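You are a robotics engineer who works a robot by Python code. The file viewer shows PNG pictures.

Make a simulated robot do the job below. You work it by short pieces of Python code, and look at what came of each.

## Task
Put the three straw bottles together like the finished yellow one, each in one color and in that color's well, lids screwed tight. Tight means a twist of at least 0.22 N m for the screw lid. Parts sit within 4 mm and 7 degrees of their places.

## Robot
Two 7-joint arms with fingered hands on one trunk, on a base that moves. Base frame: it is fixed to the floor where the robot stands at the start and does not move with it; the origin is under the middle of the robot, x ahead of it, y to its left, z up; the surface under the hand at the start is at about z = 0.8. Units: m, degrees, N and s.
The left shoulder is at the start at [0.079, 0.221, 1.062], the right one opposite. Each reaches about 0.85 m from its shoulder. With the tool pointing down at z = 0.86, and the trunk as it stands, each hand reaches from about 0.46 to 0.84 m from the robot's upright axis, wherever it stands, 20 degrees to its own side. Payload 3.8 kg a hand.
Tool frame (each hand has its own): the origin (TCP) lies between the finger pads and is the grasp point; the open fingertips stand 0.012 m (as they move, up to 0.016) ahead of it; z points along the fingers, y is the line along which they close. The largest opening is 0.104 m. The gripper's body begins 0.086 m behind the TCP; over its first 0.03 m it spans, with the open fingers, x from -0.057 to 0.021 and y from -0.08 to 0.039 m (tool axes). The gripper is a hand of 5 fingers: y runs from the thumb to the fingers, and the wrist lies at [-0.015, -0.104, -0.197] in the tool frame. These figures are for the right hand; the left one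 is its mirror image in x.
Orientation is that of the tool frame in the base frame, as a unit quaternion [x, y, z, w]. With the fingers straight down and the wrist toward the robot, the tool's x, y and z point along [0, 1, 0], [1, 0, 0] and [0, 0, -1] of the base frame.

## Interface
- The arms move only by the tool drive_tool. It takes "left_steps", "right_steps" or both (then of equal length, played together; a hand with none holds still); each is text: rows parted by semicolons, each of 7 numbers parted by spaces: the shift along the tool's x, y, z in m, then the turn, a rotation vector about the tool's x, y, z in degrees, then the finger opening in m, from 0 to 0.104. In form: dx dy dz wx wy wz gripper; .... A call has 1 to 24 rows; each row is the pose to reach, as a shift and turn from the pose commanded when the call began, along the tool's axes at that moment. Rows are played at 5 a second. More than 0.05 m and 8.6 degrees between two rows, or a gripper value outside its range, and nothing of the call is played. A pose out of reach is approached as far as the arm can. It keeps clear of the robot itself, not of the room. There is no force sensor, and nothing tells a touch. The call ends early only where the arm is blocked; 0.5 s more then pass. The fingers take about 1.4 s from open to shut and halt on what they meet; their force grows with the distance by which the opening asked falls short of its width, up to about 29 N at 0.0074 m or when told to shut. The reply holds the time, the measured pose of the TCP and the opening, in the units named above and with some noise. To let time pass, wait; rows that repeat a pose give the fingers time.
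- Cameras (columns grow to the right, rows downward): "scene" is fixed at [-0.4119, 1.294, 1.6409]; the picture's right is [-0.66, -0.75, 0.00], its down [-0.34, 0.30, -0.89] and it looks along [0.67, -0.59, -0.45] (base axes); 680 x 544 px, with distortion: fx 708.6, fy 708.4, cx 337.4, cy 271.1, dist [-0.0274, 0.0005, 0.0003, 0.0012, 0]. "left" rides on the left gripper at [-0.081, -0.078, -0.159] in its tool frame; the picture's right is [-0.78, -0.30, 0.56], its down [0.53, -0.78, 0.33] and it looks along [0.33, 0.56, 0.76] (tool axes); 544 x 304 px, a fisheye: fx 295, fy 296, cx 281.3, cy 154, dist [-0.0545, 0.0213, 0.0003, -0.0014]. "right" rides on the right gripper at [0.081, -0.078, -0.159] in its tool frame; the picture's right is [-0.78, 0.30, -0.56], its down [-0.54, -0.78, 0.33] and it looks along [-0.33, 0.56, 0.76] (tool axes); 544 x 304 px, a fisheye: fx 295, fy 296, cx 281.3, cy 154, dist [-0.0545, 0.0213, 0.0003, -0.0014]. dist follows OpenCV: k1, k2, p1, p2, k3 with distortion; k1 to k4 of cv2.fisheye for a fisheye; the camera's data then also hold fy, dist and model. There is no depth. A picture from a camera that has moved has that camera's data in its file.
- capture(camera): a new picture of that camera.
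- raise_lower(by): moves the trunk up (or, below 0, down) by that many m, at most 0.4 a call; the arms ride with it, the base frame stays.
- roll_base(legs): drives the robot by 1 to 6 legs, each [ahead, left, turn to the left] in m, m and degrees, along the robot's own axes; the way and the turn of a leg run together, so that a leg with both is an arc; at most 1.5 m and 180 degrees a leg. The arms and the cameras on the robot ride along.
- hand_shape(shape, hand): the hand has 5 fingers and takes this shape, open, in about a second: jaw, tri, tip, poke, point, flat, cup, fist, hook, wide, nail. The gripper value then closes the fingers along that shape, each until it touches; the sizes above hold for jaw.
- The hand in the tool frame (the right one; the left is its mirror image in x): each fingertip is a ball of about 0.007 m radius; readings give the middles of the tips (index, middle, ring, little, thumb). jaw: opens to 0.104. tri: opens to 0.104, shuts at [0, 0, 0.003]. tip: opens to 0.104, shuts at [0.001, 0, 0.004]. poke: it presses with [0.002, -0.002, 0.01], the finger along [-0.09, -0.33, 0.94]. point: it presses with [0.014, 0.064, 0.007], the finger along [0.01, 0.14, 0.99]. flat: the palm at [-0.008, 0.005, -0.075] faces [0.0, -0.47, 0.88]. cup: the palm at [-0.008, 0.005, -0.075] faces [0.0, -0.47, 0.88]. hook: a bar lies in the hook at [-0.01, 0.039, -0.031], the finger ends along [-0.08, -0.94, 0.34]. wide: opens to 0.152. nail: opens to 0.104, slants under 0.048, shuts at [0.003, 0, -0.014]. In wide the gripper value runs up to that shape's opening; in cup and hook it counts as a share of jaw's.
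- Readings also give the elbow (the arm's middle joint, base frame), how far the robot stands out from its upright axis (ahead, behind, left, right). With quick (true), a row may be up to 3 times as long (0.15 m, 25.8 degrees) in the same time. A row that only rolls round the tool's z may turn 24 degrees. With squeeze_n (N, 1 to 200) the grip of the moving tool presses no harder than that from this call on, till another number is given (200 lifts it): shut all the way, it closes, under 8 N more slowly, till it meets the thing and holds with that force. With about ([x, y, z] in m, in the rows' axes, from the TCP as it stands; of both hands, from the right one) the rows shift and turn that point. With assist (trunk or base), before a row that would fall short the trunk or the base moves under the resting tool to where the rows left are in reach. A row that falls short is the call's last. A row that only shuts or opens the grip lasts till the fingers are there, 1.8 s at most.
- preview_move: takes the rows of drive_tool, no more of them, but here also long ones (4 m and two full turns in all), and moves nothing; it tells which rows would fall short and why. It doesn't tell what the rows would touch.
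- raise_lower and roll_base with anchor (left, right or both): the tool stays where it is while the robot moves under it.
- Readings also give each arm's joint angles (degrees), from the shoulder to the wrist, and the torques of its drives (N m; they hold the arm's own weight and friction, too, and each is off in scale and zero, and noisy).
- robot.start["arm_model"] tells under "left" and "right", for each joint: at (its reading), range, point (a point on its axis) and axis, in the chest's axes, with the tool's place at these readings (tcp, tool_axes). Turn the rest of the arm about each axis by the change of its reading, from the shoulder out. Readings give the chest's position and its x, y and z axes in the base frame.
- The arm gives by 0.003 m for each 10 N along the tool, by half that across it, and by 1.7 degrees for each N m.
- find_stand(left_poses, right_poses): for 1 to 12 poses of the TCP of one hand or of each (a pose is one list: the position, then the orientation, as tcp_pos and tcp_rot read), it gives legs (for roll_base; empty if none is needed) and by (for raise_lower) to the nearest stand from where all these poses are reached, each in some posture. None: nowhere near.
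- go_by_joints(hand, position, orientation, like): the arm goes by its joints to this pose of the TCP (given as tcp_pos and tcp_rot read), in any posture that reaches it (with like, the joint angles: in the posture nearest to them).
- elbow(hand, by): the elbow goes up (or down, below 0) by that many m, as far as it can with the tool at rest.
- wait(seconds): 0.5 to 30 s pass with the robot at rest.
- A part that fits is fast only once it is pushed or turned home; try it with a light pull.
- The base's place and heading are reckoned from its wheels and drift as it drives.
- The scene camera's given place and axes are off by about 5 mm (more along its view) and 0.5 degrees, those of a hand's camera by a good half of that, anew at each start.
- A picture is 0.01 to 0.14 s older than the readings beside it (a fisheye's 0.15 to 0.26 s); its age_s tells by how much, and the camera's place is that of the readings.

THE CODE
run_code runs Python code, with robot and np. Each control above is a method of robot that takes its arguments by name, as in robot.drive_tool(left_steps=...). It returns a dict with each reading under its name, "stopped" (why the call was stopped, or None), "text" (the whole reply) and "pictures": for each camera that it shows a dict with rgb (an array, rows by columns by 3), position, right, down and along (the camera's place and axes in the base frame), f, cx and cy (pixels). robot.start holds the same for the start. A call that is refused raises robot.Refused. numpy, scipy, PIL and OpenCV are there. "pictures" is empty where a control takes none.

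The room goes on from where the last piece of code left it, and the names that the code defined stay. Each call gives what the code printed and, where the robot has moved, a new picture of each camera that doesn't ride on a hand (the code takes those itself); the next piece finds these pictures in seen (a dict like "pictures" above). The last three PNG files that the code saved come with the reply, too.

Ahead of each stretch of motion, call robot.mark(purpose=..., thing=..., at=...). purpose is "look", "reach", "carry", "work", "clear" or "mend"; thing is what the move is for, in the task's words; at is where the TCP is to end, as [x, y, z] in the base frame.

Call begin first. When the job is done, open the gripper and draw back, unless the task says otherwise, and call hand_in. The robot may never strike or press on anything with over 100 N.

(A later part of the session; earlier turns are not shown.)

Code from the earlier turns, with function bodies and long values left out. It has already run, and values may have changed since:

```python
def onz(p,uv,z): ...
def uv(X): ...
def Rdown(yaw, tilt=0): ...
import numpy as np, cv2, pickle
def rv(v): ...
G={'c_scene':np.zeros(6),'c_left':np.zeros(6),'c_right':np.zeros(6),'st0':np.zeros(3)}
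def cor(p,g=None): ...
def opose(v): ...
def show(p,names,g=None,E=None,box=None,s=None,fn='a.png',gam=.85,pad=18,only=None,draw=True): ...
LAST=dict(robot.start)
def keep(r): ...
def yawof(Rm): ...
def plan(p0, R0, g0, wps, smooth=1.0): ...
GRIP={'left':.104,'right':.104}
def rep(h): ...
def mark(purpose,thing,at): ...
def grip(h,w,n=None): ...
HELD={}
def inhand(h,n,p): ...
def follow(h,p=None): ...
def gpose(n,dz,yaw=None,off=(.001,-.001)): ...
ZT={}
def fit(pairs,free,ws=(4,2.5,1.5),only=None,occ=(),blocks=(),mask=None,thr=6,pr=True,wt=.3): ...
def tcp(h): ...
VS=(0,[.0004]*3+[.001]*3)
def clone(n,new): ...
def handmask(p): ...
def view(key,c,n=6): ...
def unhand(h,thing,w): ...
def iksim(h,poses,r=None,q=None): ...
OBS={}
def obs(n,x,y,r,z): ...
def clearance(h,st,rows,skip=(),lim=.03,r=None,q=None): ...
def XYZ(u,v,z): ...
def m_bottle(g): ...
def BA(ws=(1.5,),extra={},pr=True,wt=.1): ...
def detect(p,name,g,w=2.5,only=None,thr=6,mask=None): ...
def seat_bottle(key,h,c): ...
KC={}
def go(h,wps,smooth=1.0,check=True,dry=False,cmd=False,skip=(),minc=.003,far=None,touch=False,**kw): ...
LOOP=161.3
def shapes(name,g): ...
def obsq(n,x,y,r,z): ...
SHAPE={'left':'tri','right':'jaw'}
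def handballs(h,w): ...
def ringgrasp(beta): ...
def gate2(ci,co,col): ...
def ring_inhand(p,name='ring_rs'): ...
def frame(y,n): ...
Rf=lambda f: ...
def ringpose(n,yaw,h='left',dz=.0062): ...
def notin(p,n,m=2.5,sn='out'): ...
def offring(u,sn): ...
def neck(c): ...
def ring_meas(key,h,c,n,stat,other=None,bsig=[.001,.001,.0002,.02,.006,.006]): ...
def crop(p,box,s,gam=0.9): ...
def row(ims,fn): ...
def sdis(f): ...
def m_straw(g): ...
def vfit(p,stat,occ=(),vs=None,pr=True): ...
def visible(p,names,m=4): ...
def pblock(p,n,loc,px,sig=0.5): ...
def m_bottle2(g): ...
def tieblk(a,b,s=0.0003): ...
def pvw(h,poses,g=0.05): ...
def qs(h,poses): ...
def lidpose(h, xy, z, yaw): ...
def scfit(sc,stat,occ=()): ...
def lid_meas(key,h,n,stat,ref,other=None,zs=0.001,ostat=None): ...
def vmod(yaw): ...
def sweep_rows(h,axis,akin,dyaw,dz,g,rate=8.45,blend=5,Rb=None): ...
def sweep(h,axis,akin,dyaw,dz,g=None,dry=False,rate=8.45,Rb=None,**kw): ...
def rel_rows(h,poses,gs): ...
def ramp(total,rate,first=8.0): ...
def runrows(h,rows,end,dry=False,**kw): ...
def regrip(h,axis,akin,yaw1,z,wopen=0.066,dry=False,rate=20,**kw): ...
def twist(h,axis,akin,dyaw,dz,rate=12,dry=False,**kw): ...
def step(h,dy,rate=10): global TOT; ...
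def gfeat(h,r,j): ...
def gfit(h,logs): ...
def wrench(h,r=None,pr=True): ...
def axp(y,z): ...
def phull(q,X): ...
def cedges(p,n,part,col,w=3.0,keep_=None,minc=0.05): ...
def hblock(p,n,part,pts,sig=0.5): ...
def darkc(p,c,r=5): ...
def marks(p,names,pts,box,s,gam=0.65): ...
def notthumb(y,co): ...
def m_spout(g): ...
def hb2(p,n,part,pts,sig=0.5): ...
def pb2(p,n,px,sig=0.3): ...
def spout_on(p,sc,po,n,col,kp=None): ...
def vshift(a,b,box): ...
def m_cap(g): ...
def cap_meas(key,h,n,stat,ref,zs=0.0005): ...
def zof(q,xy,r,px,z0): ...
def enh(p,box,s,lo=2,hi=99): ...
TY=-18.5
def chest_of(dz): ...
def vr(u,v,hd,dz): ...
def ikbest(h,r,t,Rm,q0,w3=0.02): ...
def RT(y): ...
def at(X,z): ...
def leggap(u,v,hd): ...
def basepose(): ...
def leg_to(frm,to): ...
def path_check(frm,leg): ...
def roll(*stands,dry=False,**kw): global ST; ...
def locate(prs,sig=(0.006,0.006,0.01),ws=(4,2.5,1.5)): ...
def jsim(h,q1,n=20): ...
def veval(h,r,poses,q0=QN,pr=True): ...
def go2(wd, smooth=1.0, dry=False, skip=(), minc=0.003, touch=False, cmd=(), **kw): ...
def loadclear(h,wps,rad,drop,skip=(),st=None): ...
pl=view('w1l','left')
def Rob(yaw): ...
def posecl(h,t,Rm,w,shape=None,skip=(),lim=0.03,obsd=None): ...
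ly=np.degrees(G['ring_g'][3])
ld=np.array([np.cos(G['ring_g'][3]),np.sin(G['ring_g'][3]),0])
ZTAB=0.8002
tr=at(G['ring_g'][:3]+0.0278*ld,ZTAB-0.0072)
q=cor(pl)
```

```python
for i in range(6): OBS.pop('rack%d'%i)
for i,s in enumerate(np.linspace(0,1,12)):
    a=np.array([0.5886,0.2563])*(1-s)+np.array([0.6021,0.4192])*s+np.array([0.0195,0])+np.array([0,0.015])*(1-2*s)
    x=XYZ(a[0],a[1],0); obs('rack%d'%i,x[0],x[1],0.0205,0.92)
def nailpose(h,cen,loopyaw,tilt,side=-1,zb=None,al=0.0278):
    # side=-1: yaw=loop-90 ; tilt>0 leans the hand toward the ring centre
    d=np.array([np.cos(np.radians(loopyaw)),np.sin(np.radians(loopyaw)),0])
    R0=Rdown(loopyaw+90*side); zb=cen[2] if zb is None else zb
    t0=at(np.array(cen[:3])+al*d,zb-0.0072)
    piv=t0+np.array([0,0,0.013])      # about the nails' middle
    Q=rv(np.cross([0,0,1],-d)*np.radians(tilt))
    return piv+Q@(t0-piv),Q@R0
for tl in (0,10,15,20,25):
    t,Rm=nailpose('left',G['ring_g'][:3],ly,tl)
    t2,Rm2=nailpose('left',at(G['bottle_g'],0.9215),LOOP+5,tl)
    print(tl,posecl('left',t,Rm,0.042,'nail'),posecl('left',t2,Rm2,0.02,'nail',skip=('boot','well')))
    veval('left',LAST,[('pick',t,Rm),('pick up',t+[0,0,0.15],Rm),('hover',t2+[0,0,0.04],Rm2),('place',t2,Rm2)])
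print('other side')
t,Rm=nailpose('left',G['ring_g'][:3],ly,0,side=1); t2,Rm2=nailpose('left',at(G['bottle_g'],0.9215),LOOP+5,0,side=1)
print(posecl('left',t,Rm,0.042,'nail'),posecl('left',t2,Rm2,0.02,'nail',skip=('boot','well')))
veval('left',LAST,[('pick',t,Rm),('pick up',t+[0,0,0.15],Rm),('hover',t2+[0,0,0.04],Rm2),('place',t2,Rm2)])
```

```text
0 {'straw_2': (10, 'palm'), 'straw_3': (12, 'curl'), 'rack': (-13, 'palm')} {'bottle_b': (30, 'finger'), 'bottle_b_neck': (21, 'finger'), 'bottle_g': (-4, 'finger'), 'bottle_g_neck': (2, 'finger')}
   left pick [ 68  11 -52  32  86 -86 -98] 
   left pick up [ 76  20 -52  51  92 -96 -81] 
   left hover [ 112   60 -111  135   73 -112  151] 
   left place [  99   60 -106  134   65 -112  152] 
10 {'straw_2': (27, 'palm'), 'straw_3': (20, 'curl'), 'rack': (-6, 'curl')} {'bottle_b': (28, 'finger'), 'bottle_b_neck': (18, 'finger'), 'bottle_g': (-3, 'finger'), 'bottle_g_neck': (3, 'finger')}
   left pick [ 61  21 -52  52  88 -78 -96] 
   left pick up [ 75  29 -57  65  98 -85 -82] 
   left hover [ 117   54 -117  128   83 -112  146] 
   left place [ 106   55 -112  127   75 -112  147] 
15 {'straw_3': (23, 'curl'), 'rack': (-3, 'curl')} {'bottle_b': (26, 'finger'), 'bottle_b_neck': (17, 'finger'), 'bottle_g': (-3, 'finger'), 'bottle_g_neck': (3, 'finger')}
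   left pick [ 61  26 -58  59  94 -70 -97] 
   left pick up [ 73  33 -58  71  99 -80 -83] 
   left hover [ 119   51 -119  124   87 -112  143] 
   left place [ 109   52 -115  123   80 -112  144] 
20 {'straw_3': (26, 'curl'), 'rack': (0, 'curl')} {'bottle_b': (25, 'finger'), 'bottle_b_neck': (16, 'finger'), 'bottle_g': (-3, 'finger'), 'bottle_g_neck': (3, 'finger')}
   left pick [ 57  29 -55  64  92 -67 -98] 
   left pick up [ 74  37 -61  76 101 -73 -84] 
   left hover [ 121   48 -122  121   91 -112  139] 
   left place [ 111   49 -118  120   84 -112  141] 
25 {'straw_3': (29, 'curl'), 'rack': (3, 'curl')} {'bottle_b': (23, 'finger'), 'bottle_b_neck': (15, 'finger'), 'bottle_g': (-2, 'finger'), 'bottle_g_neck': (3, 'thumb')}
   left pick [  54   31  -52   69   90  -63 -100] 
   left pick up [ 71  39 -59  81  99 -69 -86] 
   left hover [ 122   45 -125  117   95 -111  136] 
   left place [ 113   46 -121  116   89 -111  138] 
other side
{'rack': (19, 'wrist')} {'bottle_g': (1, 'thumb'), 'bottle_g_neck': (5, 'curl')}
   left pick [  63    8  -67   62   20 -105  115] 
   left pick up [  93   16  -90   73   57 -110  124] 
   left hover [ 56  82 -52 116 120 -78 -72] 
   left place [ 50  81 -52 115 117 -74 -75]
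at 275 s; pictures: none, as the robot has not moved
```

```python
p0,R0_=tcp('right')
ts,Rs_=gpose('straw_3',0.0145,yaw=TY+50,off=(-0.0004,-0.002))
wr=[(p0+[0,0,0.06],None,None,0.15),(XYZ(0.42,0.37,0.995),RT(78),0.045,0.2),(ts+[0,0,0.05]+XYZ(-0.02,0.005,0),Rs_,0.034,0.22),(ts+[0,0,0.028],Rs_,0.032,0.08)]
go('right',wr+[(ts,Rs_,0.03,0.05)],dry=True,skip=('bottle_g','straw_3'))
```

```text
clear: {'straw_2': (15, 'finger', 17), 'bottle_b': (14, 'finger', 0), 'bottle_b_neck': (9, 'finger', 0), 'rack0': (13, 'thumb', 17), 'rack1': (13, 'thumb', 17), 'rack2': (15, 'finger', 17), 'rack3': (14, 'finger', 17), 'rack4': (15, 'finger', 17), 'rack5': (17, 'finger', 17), 'rack6': (22, 'finger', 17), 'rack7': (30, 'finger', 17)} elbow end [ 0.355 -0.225  1.146] q [ 90.  11. -88.  61.  73. -53.  20.] ikerr 0.0001
17 rows: every row is in reach
at 275 s; pictures: scene
```

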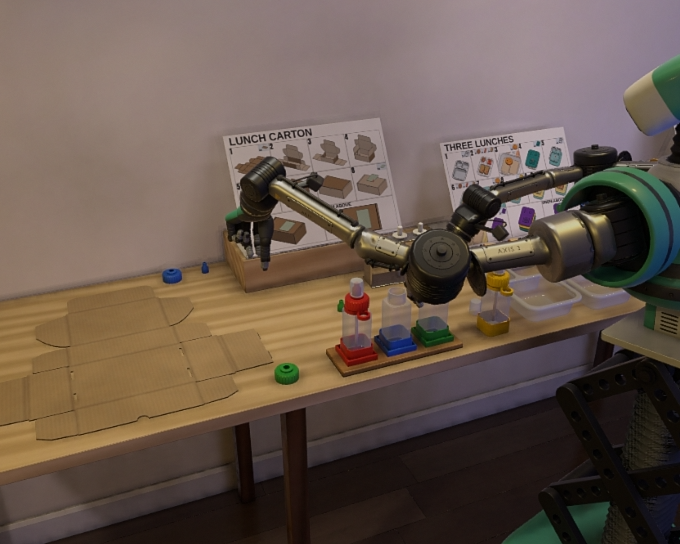

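```python
mark('reach','straw for the green bottle',ts)
go('right',wr,skip=('bottle_g','straw_3'))
p=view('s3h','right'); p.pop('hm',None) if False else None
print(visible(p,['ring_g','spout_g','straw_2','straw_3','cap_2','lid_b','well_g']))
E=fit([(p,['straw_3','straw_2'])],{'straw_3':(None,[0.003,0.003,0.0002,0,0,0]),'straw_2':(None,[0.003,0.003,0.0002,0,0,0])},only={'straw':['disk','stub']},ws=(4,2.5,1.5),wt=0.1)
inhand('right','straw_3',p); HELD.pop('right')
show(p,['straw_3','straw_2'],E=E,box=(180,100,360,300),s=5)
show(p,['straw_3','straw_2','ring_g','spout_g'],box=(0,0,544,304),s=2.4,fn='b.png')
```

```text
clear: {'straw_2': (29, 'finger', 14), 'bottle_b': (14, 'finger', 0), 'bottle_b_neck': (9, 'finger', 0)} elbow end [ 0.356 -0.227  1.16 ] q [ 93.  11. -87.  62.  75. -55.  20.] ikerr 0.0002
right t=278.0 tcp [0.6788 0.0696 0.9617] yaw 31.66 tilt [-0.31 -0.18] grip 0.0306 q [90.9, 11.0, -83.1, 61.6, 71.7, -57.3, 18.2] tq [19.49, -0.25, 7.26, 0.5, -0.28, 0.8, 0.13]
   actual-aim uvz mm [-0.1 -0.7 -0.7] deg [-0.27  0.24  0.16] | actual-cmd [-0.1 -0.7 -0.7] [-0.27  0.24  0.16] elbow [0.3526, -0.2247, 1.1466]
['ring_g', 'spout_g', 'straw_2', 'straw_3', 'cap_2']
med res 0.255 n 246
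straw_3 [0.6777 0.0672 0.9199] [0. 0. 0.] moved [ 0.1 -1.8 -0. ] sd [0.19 0.15 0.2 ] [0. 0. 0.]
straw_2 [0.6972 0.1204 0.92  ] [0. 0. 0.] moved [ 0.4 -1.5 -0. ] sd [0.23 0.13 0.2 ] [0. 0. 0.]
in hand straw_3 [-0.0015 -0.002   0.0418] yaw -31.66 axis [ 0.01 -0.36]
at 278 s; pictures: scene, a.png, b.png
```

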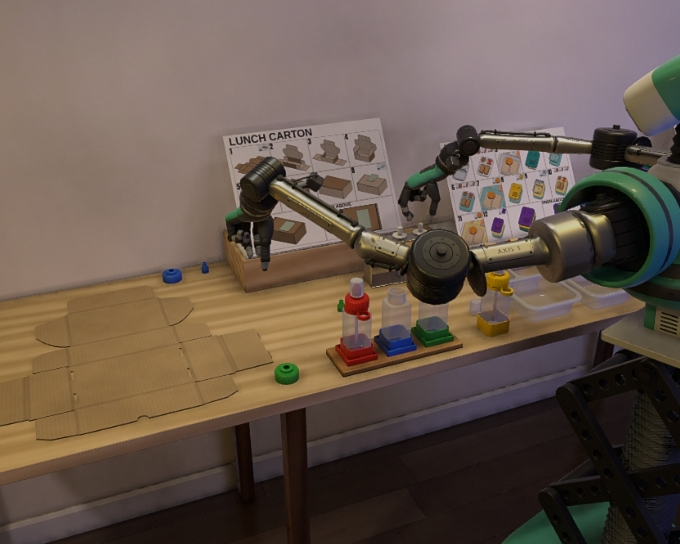

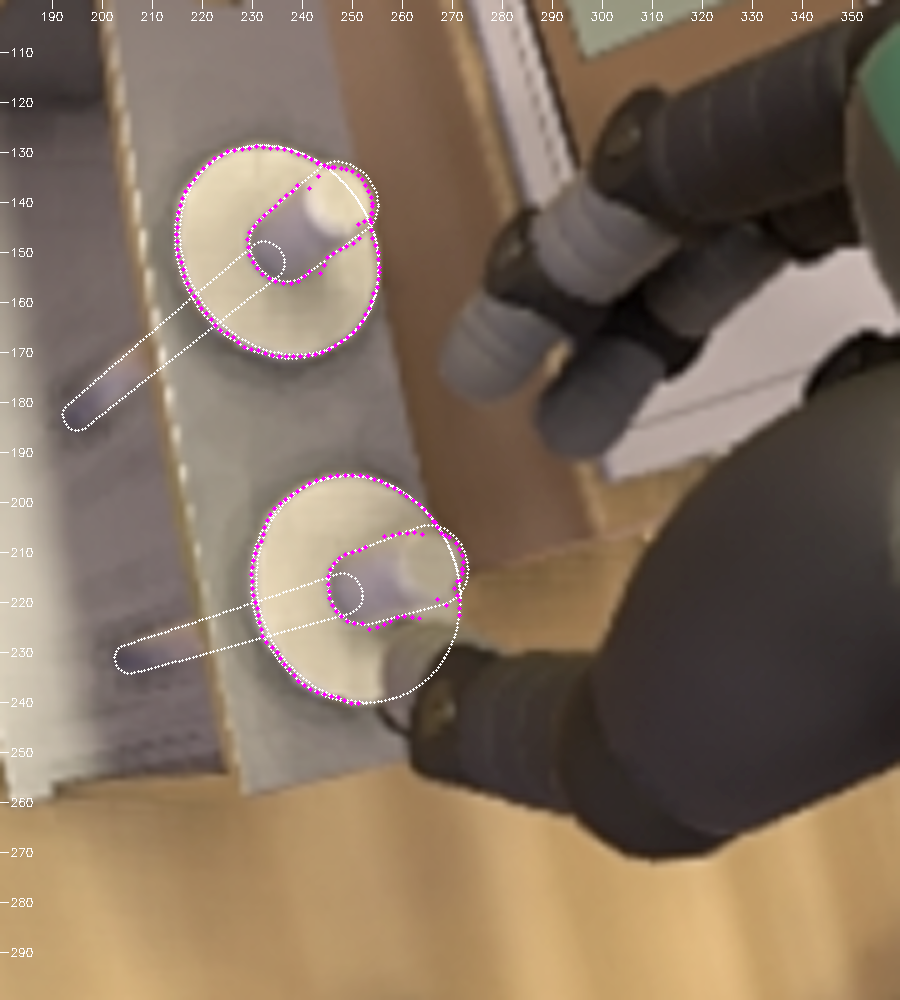

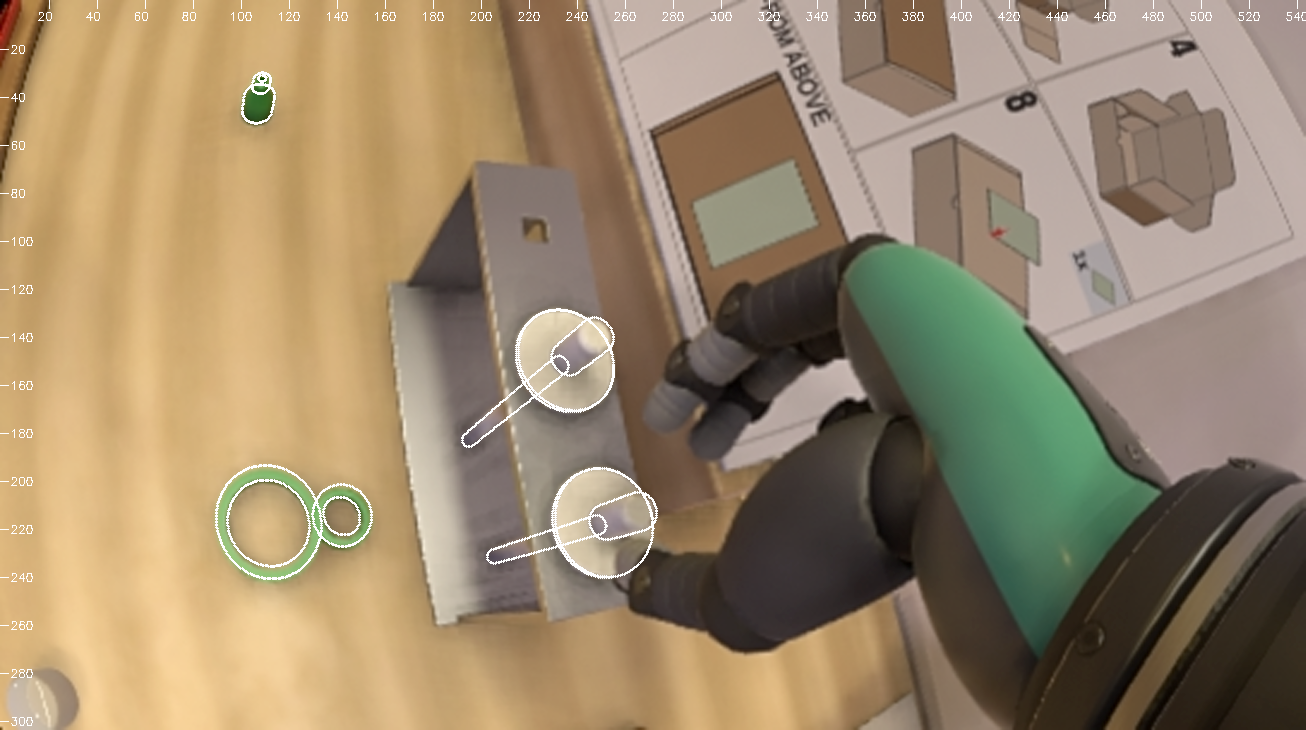

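```python
ts,Rs_=gpose('straw_3',0.0145,yaw=TY+50,off=(-0.0002,-0.0015))
go('right',[(ts+[0,0,0.02],Rs_,0.03,0.04),(ts,Rs_,0.026,0.05)],skip=('straw_3',))
grip('right',0.0,10)
p=view('s3g','right'); p.pop('hm',None)
clone('straw_3','straw_gh')
E=fit([(p,['straw_2'])],{p['vk']:VS},only={'straw':['disk','stub']},ws=(2.5,1.5),wt=0.05)
E+=fit([(p,['straw_gh'])],{'straw_gh':(None,[0.003,0.003,0.0004,0,0.03,0.03])},only={'straw':['disk','tube']},ws=(3,2,1.5),wt=0.1)
inhand('right','straw_gh',p)
show(p,['straw_gh','straw_2'],E=E,box=(180,100,360,300),s=5)
```

```text
clear: {'straw_2': (17, 'finger', 6), 'rack0': (13, 'thumb', 6), 'rack1': (13, 'thumb', 6), 'rack2': (15, 'finger', 6), 'rack3': (14, 'finger', 6), 'rack4': (15, 'finger', 6), 'rack5': (18, 'finger', 6), 'rack6': (24, 'finger', 6)} elbow end [ 0.354 -0.227  1.135] q [ 88.  11. -84.  62.  69. -55.  19.] ikerr 0.0001
right t=279.3 tcp [0.6783 0.0698 0.9346] yaw 31.66 tilt [0.11 0.16] grip 0.0259 q [89.3, 11.4, -85.6, 61.8, 71.0, -53.6, 19.2] tq [18.87, -0.87, 7.48, 0.15, -0.21, 0.8, -0.04]
   actual-aim uvz mm [-1.1  1.4  0.1] deg [ 0.19 -0.05  0.16] | actual-cmd [-1.3  0.9 -0.3] [0.01 0.1  0.27] elbow [0.3547, -0.2258, 1.1394]
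right t=281.0 tcp [0.6779 0.0695 0.9338] yaw 31.67 tilt [0.04 0.15] grip 0.0044 q [89.2, 11.5, -85.6, 62.0, 71.0, -53.7, 19.3] tq [19.03, -0.8, 7.43, -0.01, -0.35, 0.68, -0.02]
[[0.008, 0.0038, 0.0034], [-0.0084, 0.0085, 0.0038], [-0.0254, -0.0066, -0.061], [-0.0357, -0.0083, -0.0665], [0.0002, -0.0115, 0.0025]]
med res 0.258 n 140
v_s3g [-0.1  0.2  0. ] [-0.02  0.01 -0.  ] sd [0.3 0.2 0.3] [0.05 0.05 0.06]
med res 0.478 n 111
straw_gh [0.6797 0.0688 0.92  ] [ 0.   -1.85  0.76] moved [2.  1.6 0.1] sd [0.29 0.26 0.39] [0.   0.27 0.52]
in hand straw_gh [-0.0019  0.001   0.0139] yaw -31.7 axis [1.3  1.73]
at 281 s; pictures: scene, a.png
```

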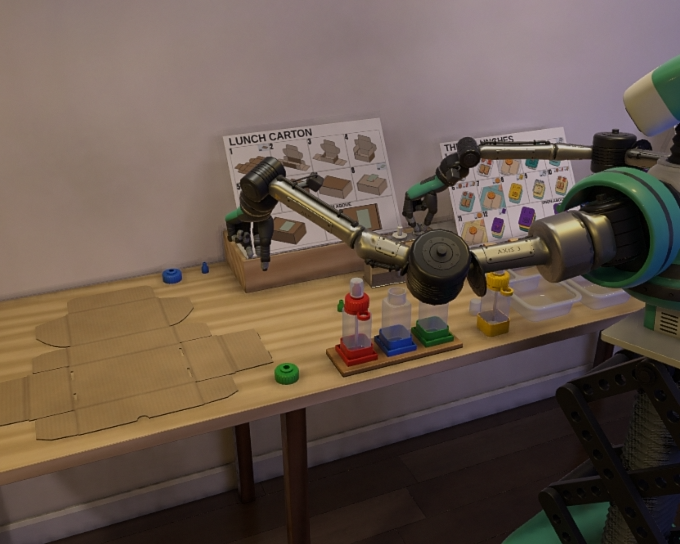

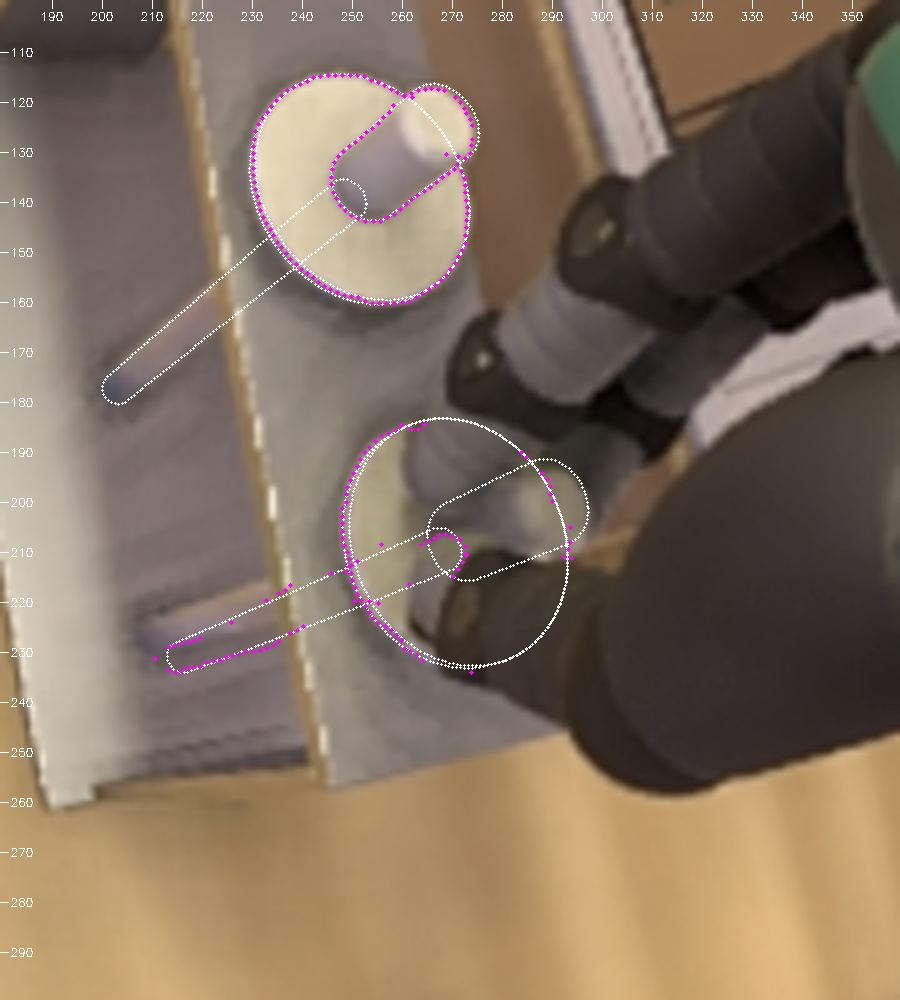

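```python
OBS.pop('straw_3')
def rackcl(h,t,Rm,w):
    old=SHAPE[h]; SHAPE[h]='nail'; B=handballs(h,w); SHAPE[h]=old
    C=np.array([uv(t+Rm@b[1]) for b in B]); rad=np.array([b[2] for b in B])
    uf=0.5886+(C[:,1]-0.2563)*(0.0135/0.163)
    def boxd(u0,v0,v1,z0,z1): return np.sqrt(np.maximum(u0-C[:,0],0)**2+np.maximum(np.maximum(v0-C[:,1],C[:,1]-v1),0)**2+np.maximum(np.maximum(z0-C[:,2],C[:,2]-z1),0)**2)-rad
    return {k:(int(d.min()*1e3),B[d.argmin()][0]) for k,d in dict(top=boxd(uf,0.255,0.42,0.915,0.92),side=boxd(uf,0.254,0.258,0.8,0.92),side2=boxd(uf,0.418,0.422,0.8,0.92)).items()}
for tl in (8,12,15,18):
    t,Rm=nailpose('left',G['ring_g'][:3],ly,tl); print(tl,rackcl('left',t,Rm,0.042),[min(rackcl('left',t+[0,0,dz],Rm,0.042)['top'][0] for dz in np.arange(0,0.16,0.01))])
```

```text
8 {'top': (4, 'palm'), 'side': (8, 'curl'), 'side2': (29, 'wrist')} [-5]
12 {'top': (10, 'palm'), 'side': (9, 'curl'), 'side2': (36, 'wrist')} [-2]
15 {'top': (15, 'palm'), 'side': (10, 'curl'), 'side2': (41, 'palm')} [-1]
18 {'top': (20, 'palm'), 'side': (11, 'curl'), 'side2': (44, 'palm')} [1]
at 281 s; pictures: none, as the robot has not moved
```

```python
TL=15
tg,Rg=nailpose('left',G['ring_g'][:3],ly,TL)
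mark('reach','green ring',tg)
r=keep(robot.hand_shape(shape='nail',hand='left')); SHAPE['left']='nail'; GRIP['left']=LAST['left_grip_width']; rep('left'); KC.pop('left',None)
print(LAST['left_fingertips'])
GRIP['left']=min(GRIP['left'],0.104)
p0,R0_=tcp('right')
wr=[(p0+[0,0,0.135],None,None,0.11),(XYZ(0.56,0.07,1.087),RT(55),None,0.2)]
hov=tg+XYZ(-0.008,0,0.022)
wl=[(XYZ(0.45,0.62,1.035),RT(-28),0.07,0.13),(XYZ(0.485,0.42,0.96),Rg@rv([0,0,np.radians(-25)]),0.05,0.16),(tg+XYZ(-0.035,0.005,0.07),Rg,0.042,0.17),(hov,Rg,0.042,0.08)]
print(yawof(Rg),yawof(wl[1][1]))
go2({'left':wl,'right':wr},dry=True,skip=('rack',))
st=tcp('left'); rows=plan(*st,GRIP['left'],wl)
print([min(v[0] for v in rackcl('left',st[0]+st[1]@x[:3],st[1]@rv(np.radians(x[3:6])),x[6]).values()) for x in rows])
```

```text
left t=281.9 tcp [0.6189 0.5942 1.0411] yaw -18.27 tilt [0.06 0.17] grip 0.0974 q [71.4, 66.4, -34.3, 55.6, 83.0, -79.1, -34.1] tq [12.42, 5.54, 5.51, 3.06, 0.37, 0.62, 0.0]
[[-0.0006, 0.0574, 0.0034], [0.0091, -0.0033, -0.0458], [0.0245, -0.0074, -0.0558], [0.0359, -0.0084, -0.062], [0.0004, -0.0598, 0.0024]]
-111.8752568691801 -87.62756907379229
   clear: {'bottle_g_neck': (27, 'forearm', 23)} elbow end [0.318 0.348 1.005] q [ 54.  24. -42.  65.  81. -79. -93.] ikerr 0.0000
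left 23 rows: every row is in reach
   clear: {'straw_2': (19, 'finger', 0)} elbow end [ 0.245 -0.41   1.205] q [105.  54. -82. 104.  91. -67.  12.] ikerr 0.0002
right 14 rows: every row is in reach
tcp-tcp distance [0.54 0.52 0.49 0.46 0.43 0.41 0.38 0.38 0.38 0.39 0.39 0.4  0.4  0.38 0.36 0.35 0.34 0.34 0.34 0.35 0.36 0.36 0.36]
[382, 364, 337, 311, 286, 262, 238, 211, 185, 162, 143, 129, 117, 102, 82, 62, 45, 35, 31, 26, 20, 15, 15]
at 283 s; pictures: scene
```

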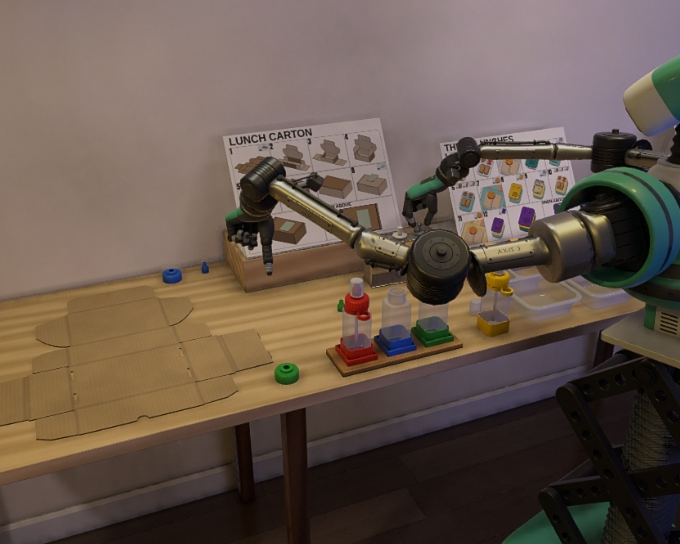

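```python
r=keep(robot.elbow(hand='left',by=0.07)); rep('left'); print(LAST['left_elbow'],r.get('stopped')); KC.pop('left',None)
go2({'left':wl,'right':wr},dry=True,skip=('rack',))
go('left',wl+[(tg,Rg,0.042,0.05)],dry=True,skip=('rack',))
```

```text
left t=287.4 tcp [0.6194 0.594  1.0409] yaw -18.30 tilt [0.06 0.16] grip 0.0921 q [115.6, 72.4, -105.3, 55.6, 113.9, -64.7, -36.4] tq [11.59, -4.88, 6.66, -0.6, 0.44, 0.7, -0.04]
[0.2227, 0.5236, 1.2026] None
   clear: {} elbow end [0.358 0.38  1.128] q [  88.   33. -106.   65.  134.  -53. -103.] ikerr 0.0003
left 23 rows: every row is in reach
   clear: {'straw_2': (19, 'finger', 0)} elbow end [ 0.245 -0.411  1.205] q [105.  54. -82. 104.  91. -67.  12.] ikerr 0.0002
right 14 rows: every row is in reach
tcp-tcp distance [0.54 0.52 0.49 0.46 0.43 0.41 0.38 0.38 0.38 0.39 0.39 0.4  0.4  0.38 0.36 0.35 0.34 0.34 0.34 0.35 0.36 0.36 0.36]
   clear: {} elbow end [0.362 0.364 1.115] q [  86.   30. -106.   59.  136.  -53. -106.] ikerr 0.0004
25 rows: every row is in reach
at 289 s; pictures: scene
```

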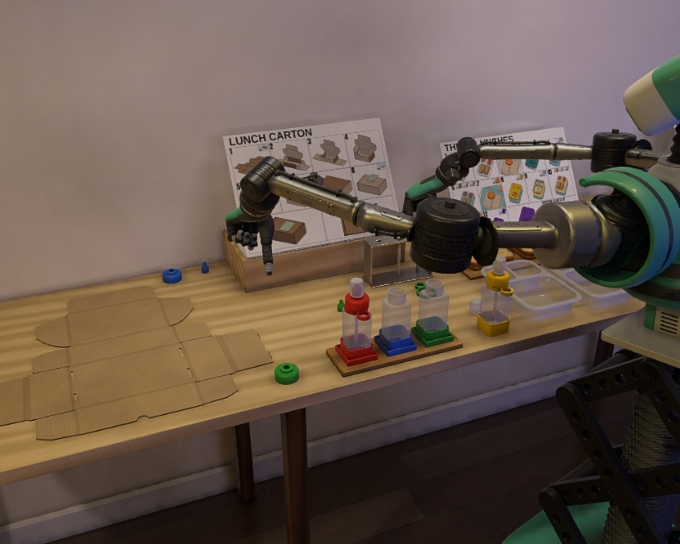

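```python
mark('reach','green ring (while the straw is drawn out of its rack)',tg)
go2({'left':wl,'right':wr},skip=('rack',))
print(LAST['left_fingertips'])
p=view('rg1','left'); p.pop('hm',None)
print(visible(p,['ring_g','cap_2','straw_2','spout_g']))
show(p,['ring_g','cap_2','straw_2'],box=(0,0,544,304),s=2.4)
q=view('sg1','right'); follow('right',q); show(q,['straw_gh'],box=(160,130,330,280),s=6,fn='b.png')
```

```text
clear: {} elbow end [0.358 0.38  1.128] q [  88.   33. -106.   65.  134.  -53. -103.] ikerr 0.0003
   clear: {'straw_2': (19, 'finger', 0)} elbow end [ 0.245 -0.411  1.205] q [105.  54. -82. 104.  91. -67.  12.] ikerr 0.0002
tcp-tcp distance [0.54 0.52 0.49 0.46 0.43 0.41 0.38 0.38 0.38 0.39 0.39 0.4  0.4  0.38 0.36 0.35 0.34 0.34 0.34 0.35 0.36 0.36 0.36]
left t=294.8 tcp [0.6135 0.1202 0.8168] yaw -111.79 tilt [13.54 -5.69] grip 0.043 q [85.5, 33.0, -100.9, 64.5, 130.0, -54.7, -100.7] tq [17.14, 0.12, 6.72, 0.12, 0.5, 0.27, 0.05]
   actual-aim uvz mm [ 1.2 -1.7  1.3] elbow [0.3587, 0.3777, 1.1194]
right t=294.8 tcp [ 0.5538 -0.1104  1.0858] yaw 36.31 tilt [-0.21 -0.05] grip 0.0031 q [97.0, 52.7, -72.8, 103.8, 87.0, -71.0, 12.5] tq [14.21, 0.11, 8.67, -0.69, -0.14, 0.79, 0.08]
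   actual-aim uvz mm [ 0.2  1.  -1.2] elbow [0.2516, -0.4066, 1.185]
[[-0.0017, 0.0279, -0.0143], [0.009, -0.0045, -0.0471], [0.0245, -0.0074, -0.0558], [0.0373, -0.0079, -0.0607], [-0.0013, -0.0288, -0.0145]]
['ring_g', 'straw_2']
at 295 s; pictures: scene, a.png, b.png
```

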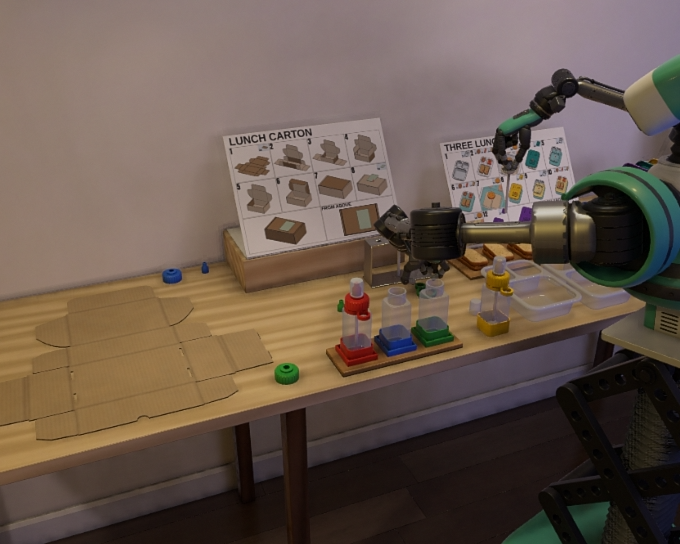

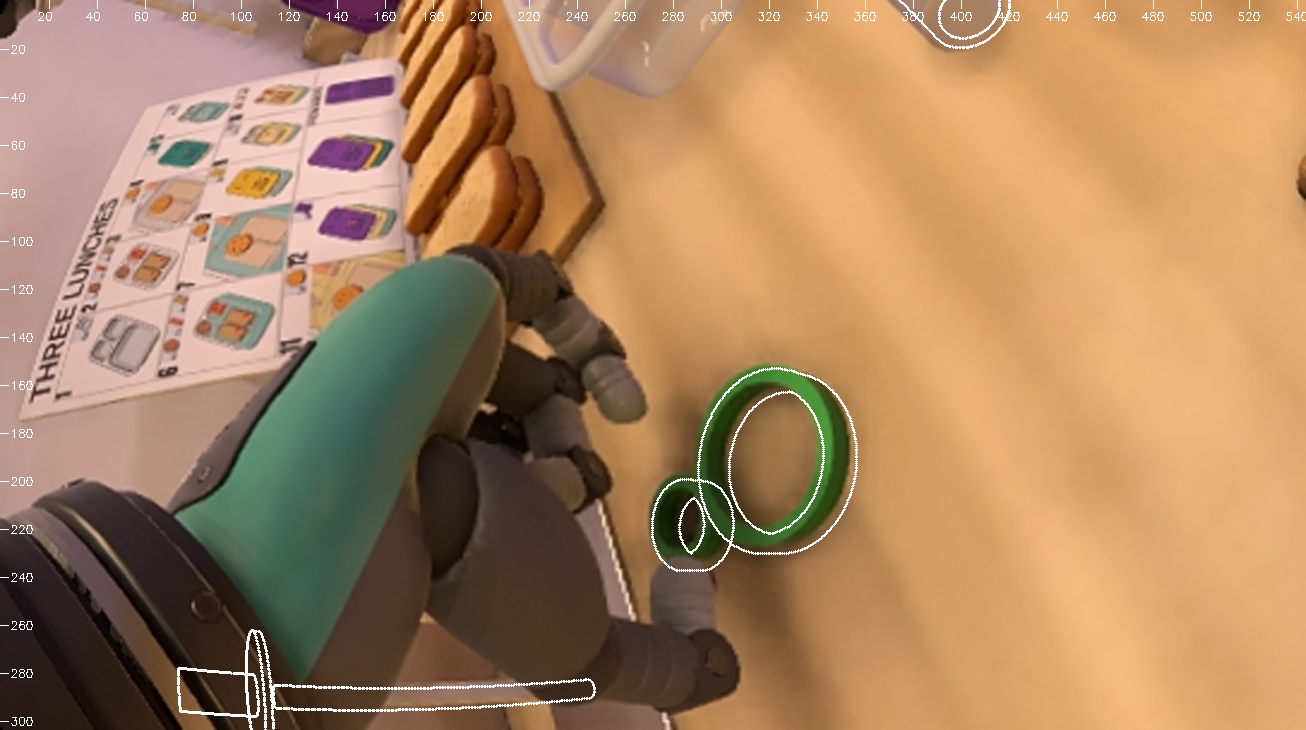

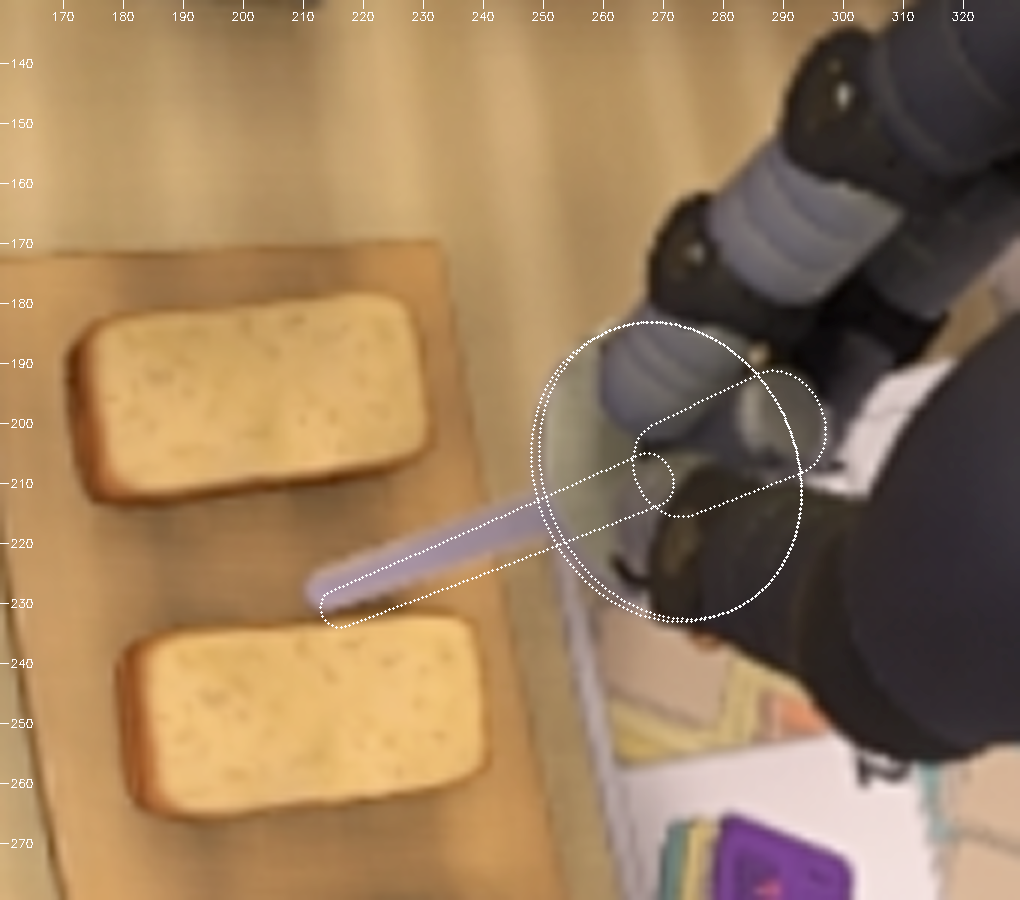

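```python
E=fit([(p,['ring_g'])],{p['vk']:(0,[0.002,0.002,0.001,0.002,0.002,0.002]),'ring_g':(None,[0.0005,0.0005,0,0.02,0,0])},ws=(5,3,1.5),wt=0.1)
show(p,['ring_g'],E=E,box=(230,130,380,270),s=6)
ly=np.degrees(G['ring_g'][3])
tg,Rg=nailpose('left',G['ring_g'][:3],ly,TL)
t_,R_=tcp('left'); print('to go (uv)',uv(tg-t_)*1e3)
tips=np.array(LAST['left_fingertips'])[[0,4]]
print('tips at the pick, rel ring centre', [uv(tg+Rg@x-G['ring_g'][:3]).round(4) for x in tips])
print(HELD.keys(), [k for k in G if k.startswith('ring')])
print(sdis(ring_meas))
```

```text
med res 0.120 n 221
v_rg1 [-0.1  2.6  0.5] [ 0.02 -0.   -0.01] sd [0.6 0.6 0.5] [0.11 0.11 0.11]
ring_g [0.5915 0.1311 0.8002] [-22.02   0.     0.  ] moved [ 0.  -0.2  0. ] sd [0.49 0.49 0.  ] [0.45 0.   0.  ]
to go (uv) [  7.6614  -1.0291 -23.8153]
tips at the pick, rel ring centre [array([ 0.0241, -0.0294,  0.0066]), array([0.0279, 0.0271, 0.0069])]
dict_keys(['right']) ['ring_r', 'ring_g', 'ring_rh', 'ring_rs', 'ring_rs0', 'ring_r2', 'ring_r3', 'ring_y', 'ring_r4']
MAKE_CELL:h MAKE_CELL:q MAKE_CELL:sh view key h call2 STORE_FAST_LOAD_FAST:p, p .pop|self #'hm' call1 POP_TOP: follow h p call2 POP_TOP: #'bottle_' c op+ ->b fit LOAD_FAST_LOAD_FAST:p, stat BUILD_TUPLE:2 BUILD_LIST:1 p #'vk' [] #0 #0.0007 BUILD_LIST:1 #3 op* #0.001 BUILD_LIST:1 #3 op* op+ BUILD_TUPLE:2 BUILD_MAP:1 #0.1 #(3, 1.5) LOAD_FAST_LOAD_FAST:b, n BUILD_LIST:2 #False #('wt', 'ws', 'occ', 'pr') CALL_KW:6 POP_TOP: follow h p call2 POP_TOP: p BUILD_LIST:1 ->vs other TO_BOOL: POP_JUMP_IF_FALSE:to L3 view key #'o' op+ other #8 call3 STORE_FAST_LOAD_FAST:o, o .pop|self #'hm' call1 POP_TOP: fit LOAD_FAST_LOAD_FAST:o, stat BUILD_LIST:0 #('well_g', 'boot_g2', 'ring_g', 'spout_r') LIST_EXTEND:1 #None #'ring_g' STAT CONTAINS_OP:0 POP_JUMP_IF_FALSE:to L1 #4 JUMP_FORWARD:to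 L2 #2 BINARY_SLICE: op+ BUILD_TUPLE:2 BUILD_LIST:1 o #'vk' [] VS BUILD_MAP:1 #0.05 #(3, 1.5) #False #('wt', 'ws', 'pr') CALL_KW:5 POP_TOP: vs .append|self o call1 POP_TOP: fit vs GET_ITER: LOAD_FAST_AND_CLEAR:v SWAP:2 BUILD_LIST:0 SWAP:2 GET_ITER: FOR_ITER:to L6 STORE_FAST_LOAD_FAST:v, v n BUILD_LIST:1 BUILD_TUPLE:2 LIST_APPEND:2 JUMP_BACKWARD:to L5 END_FOR: POP_TOP: SWAP:2 ->v n #None BUILD_LIST:0 #(0.002, 0.002, 0.0015, 0.1, 0.1, 0.1) LIST_EXTEND:1 BUILD_TUPLE:2 BUILD_MAP:1 #0.1 #(3, 2, 1.5) #('wt', 'ws') CALL_KW:4 ->E1 inhand h LOAD_FAST_LOAD_FAST:n, p call3 POP_TOP: cor p call1 STORE_DEREF:q shapes n G call2 STORE_DEREF:sh h q sh BUILD_TUPLE:3 #<code object offring at 0x7f5a71b3df70, file "code69", line 9> MAKE_FUNCTION: SET_FUNCTION_ATTRIBUTE:closure ->offring fit LOAD_FAST_LOAD_FAST:p, b BUILD_LIST:1 BUILD_TUPLE:2 BUILD_LIST:1 b #None bsig BUILD_TUPLE:2 BUILD_MAP:1 #0.1 #(3, 2, 1.5) #4 offring #('wt', 'ws', 'thr', 'mask') CALL_KW:6 ->E2 print #'ring-neck uvz mm' uv G n [] #None #3 BINARY_SLICE: neck c call1 op- call1 #1000.0 op* .round|self #2 call1 #'tilt about u,v' uv np .r_ np .degrees|self G n [] #4 #None BINARY_SLICE: call1 #0 BUILD_TUPLE:2 [] call1 .round|self #1 call1 call4 POP_TOP: tile vs GET_ITER: LOAD_FAST_AND_CLEAR:v SWAP:2 BUILD_LIST:0 SWAP:2 GET_ITER: FOR_ITER:to L12 ->v show LOAD_FAST_LOAD_FAST:v, n b BUILD_LIST:2 LOAD_FAST_LOAD_FAST:E1, E2 op+ #None LOAD_FAST_LOAD_FAST:v, p IS_OP:0 POP_JUMP_IF_FALSE:to L10 #6 JUMP_FORWARD:to L11 L10::9 L11::6 #('E', 'fn', 's', 'pad') CALL_KW:6 LIST_APPEND:2 JUMP_BACKWARD:to L9 L12::END_FOR POP_TOP: L13::2 ->v #'a.png' call2 POP_TOP: p RETURN_VALUE: L14::2 POP_TOP: SWAP:2 ->v RERAISE:0 L15::2 POP_TOP: SWAP:2 ->v RERAISE:0 COPY_FREE_VARS:3 px2n q u call2 ->nn sdf q sh #'out' [] #0 [] nn call3 #295 op* #2.5 COMPARE_OP:>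 sdf q sh #'in' [] #0 [] nn call3 #295 op* #-2.5 COMPARE_OP:< op| h #'left' COMPARE_OP:bool(==) POP_JUMP_IF_FALSE:to L1 u #None #None BUILD_SLICE:2 #0 BUILD_TUPLE:2 [] #300 COMPARE_OP:> op& RETURN_VALUE: u #None #None BUILD_SLICE:2 #0 BUILD_TUPLE:2 [] #265 COMPARE_OP:< op& RETURN_VALUE:
at 295 s; pictures: a.png
```

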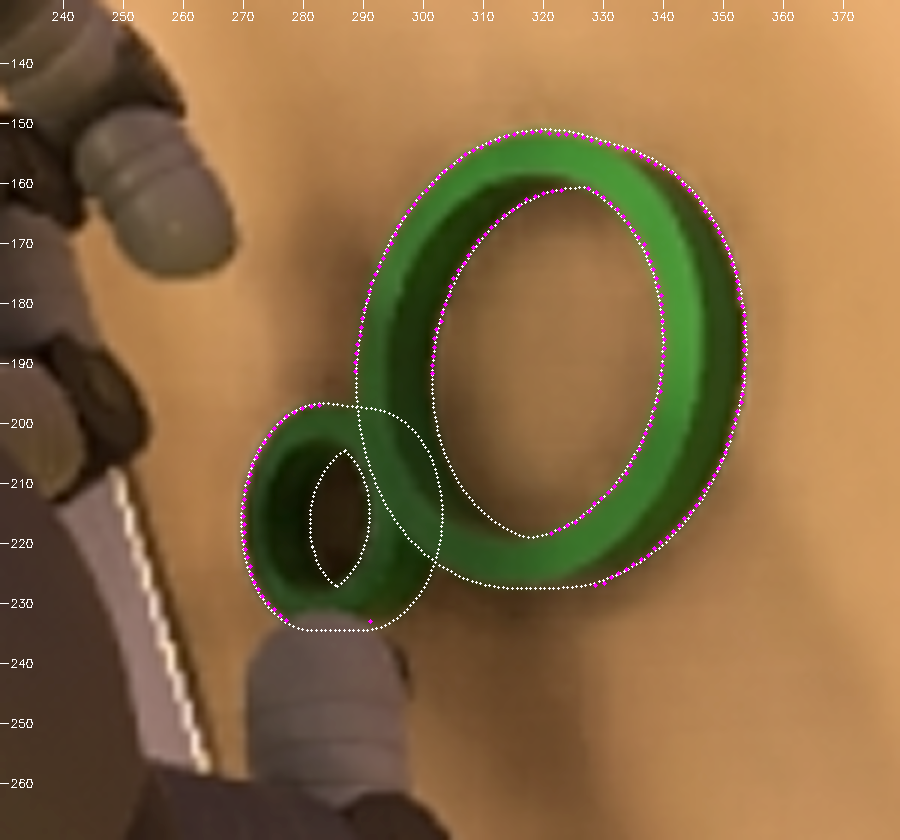

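```python
go('left',[(tg+XYZ(-0.001,0,0.009),Rg,None,0.05),(tg,Rg,None,0.03)],skip=('rack',),touch=True)
t_,R_=tcp('left'); tips=np.array(LAST['left_fingertips'])[[0,4]]
print('tips rel ring centre', [uv(t_+R_@x-G['ring_g'][:3]).round(4) for x in tips])
p=view('rg2','left'); p.pop('hm',None)
E=fit([(p,['ring_g'])],{p['vk']:(0,[0.003,0.003,0.001,0.002,0.002,0.002])},ws=(5,3,1.5),wt=0.1)
t_,R_=tcp('left')
print('tips rel ring centre', [uv(t_+R_@x-G['ring_g'][:3]).round(4) for x in tips])
show(p,['ring_g'],E=E,box=(210,120,360,280),s=6)
```

```text
clear: {} elbow end [0.359 0.365 1.106] q [  83.   30. -101.   58.  131.  -55. -105.] ikerr 0.0002
left t=296.1 tcp [0.6201 0.1169 0.7939] yaw -112.21 tilt [13.81 -5.52] grip 0.043 q [82.4, 29.5, -99.7, 58.5, 129.8, -55.1, -104.0] tq [15.43, 0.57, 5.37, 0.46, 0.29, -0.01, -0.05]
   actual-aim uvz mm [ 0.5 -2.5  0.5] deg [ 0.11 -0.05 -0.19] | actual-cmd [ 0.4 -1.1  1.7] [-0.04  0.04 -0.12] elbow [0.3552, 0.3626, 1.1074]
tips rel ring centre [array([ 0.0245, -0.032 ,  0.007 ]), array([0.0285, 0.0246, 0.0074])]
med res 0.143 n 173
v_rg2 [1.1 2.2 0.5] [0. 0. 0.] sd [0.4 0.4 0.5] [0.11 0.11 0.11]
tips rel ring centre [array([ 0.0248, -0.0295,  0.0076]), array([0.0288, 0.0271, 0.008 ])]
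at 296 s; pictures: scene, a.png
```

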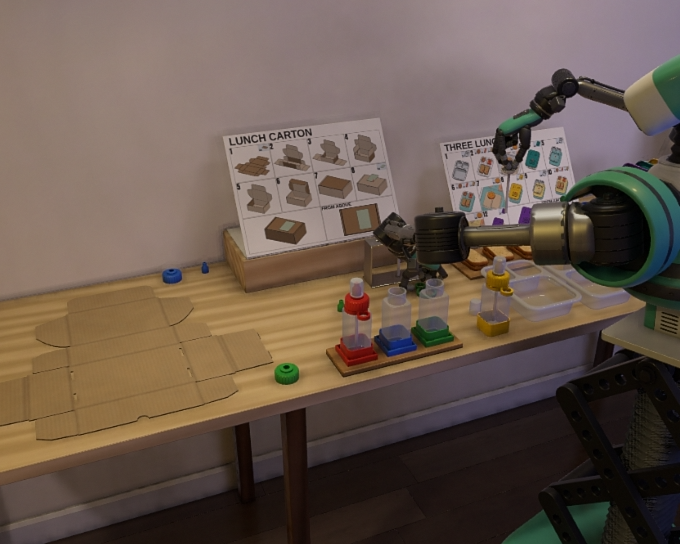

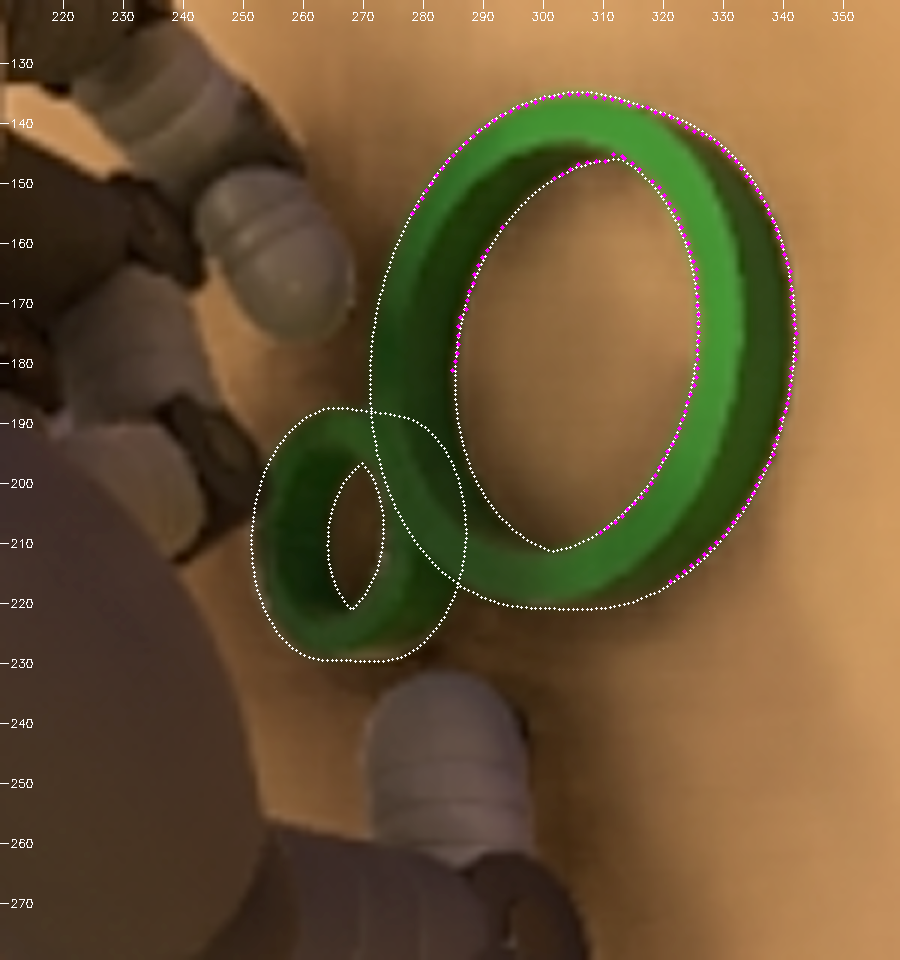

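```python
grip('left',0.0,5)
p=view('rg3','left'); p.pop('hm',None)
G[p['vk']]=G['v_rg2'].copy()
clone('ring_g','ring_gh')
E=fit([(p,['ring_gh'])],{'ring_gh':(None,[0.003,0.003,0.0005,0.08,0.02,0.02])},ws=(4,2.5,1.5),wt=0.1)
inhand('left','ring_gh',p)
t_,R_=tcp('left'); tips=np.array(LAST['left_fingertips'])[[0,4]]
Ro,to=opose(G['ring_gh']); print('tips in ring frame',[(Ro.T@(t_+R_@x-to)).round(4) for x in tips])
show(p,['ring_gh'],E=E,box=(210,120,360,280),s=6)
```

```text
left t=298.2 tcp [0.6212 0.1186 0.7952] yaw -112.23 tilt [13.83 -5.5 ] grip 0.0168 q [82.5, 29.5, -99.7, 58.6, 129.8, -55.1, -103.9] tq [15.77, 1.03, 4.74, 0.24, 0.15, -0.04, 0.0]
[[-0.0028, 0.014, -0.0134], [0.0096, -0.0038, -0.0523], [0.025, -0.0068, -0.06], [0.0357, -0.0078, -0.0661], [-0.0026, -0.018, -0.015]]
med res 0.112 n 190
ring_gh [0.5919 0.1285 0.8003] [-18.64  -0.32   0.08] moved [ 0.3 -2.6  0. ] sd [0.16 0.37 0.39] [0.92 0.38 0.34]
in hand ring_gh [-0.0285  0.0018 -0.0129] yaw 93.72 axis [14.83 -0.47]
tips in ring frame [array([ 0.0239, -0.0137,  0.007 ]), array([0.0257, 0.0182, 0.0089])]
at 298 s; pictures: scene, a.png
```

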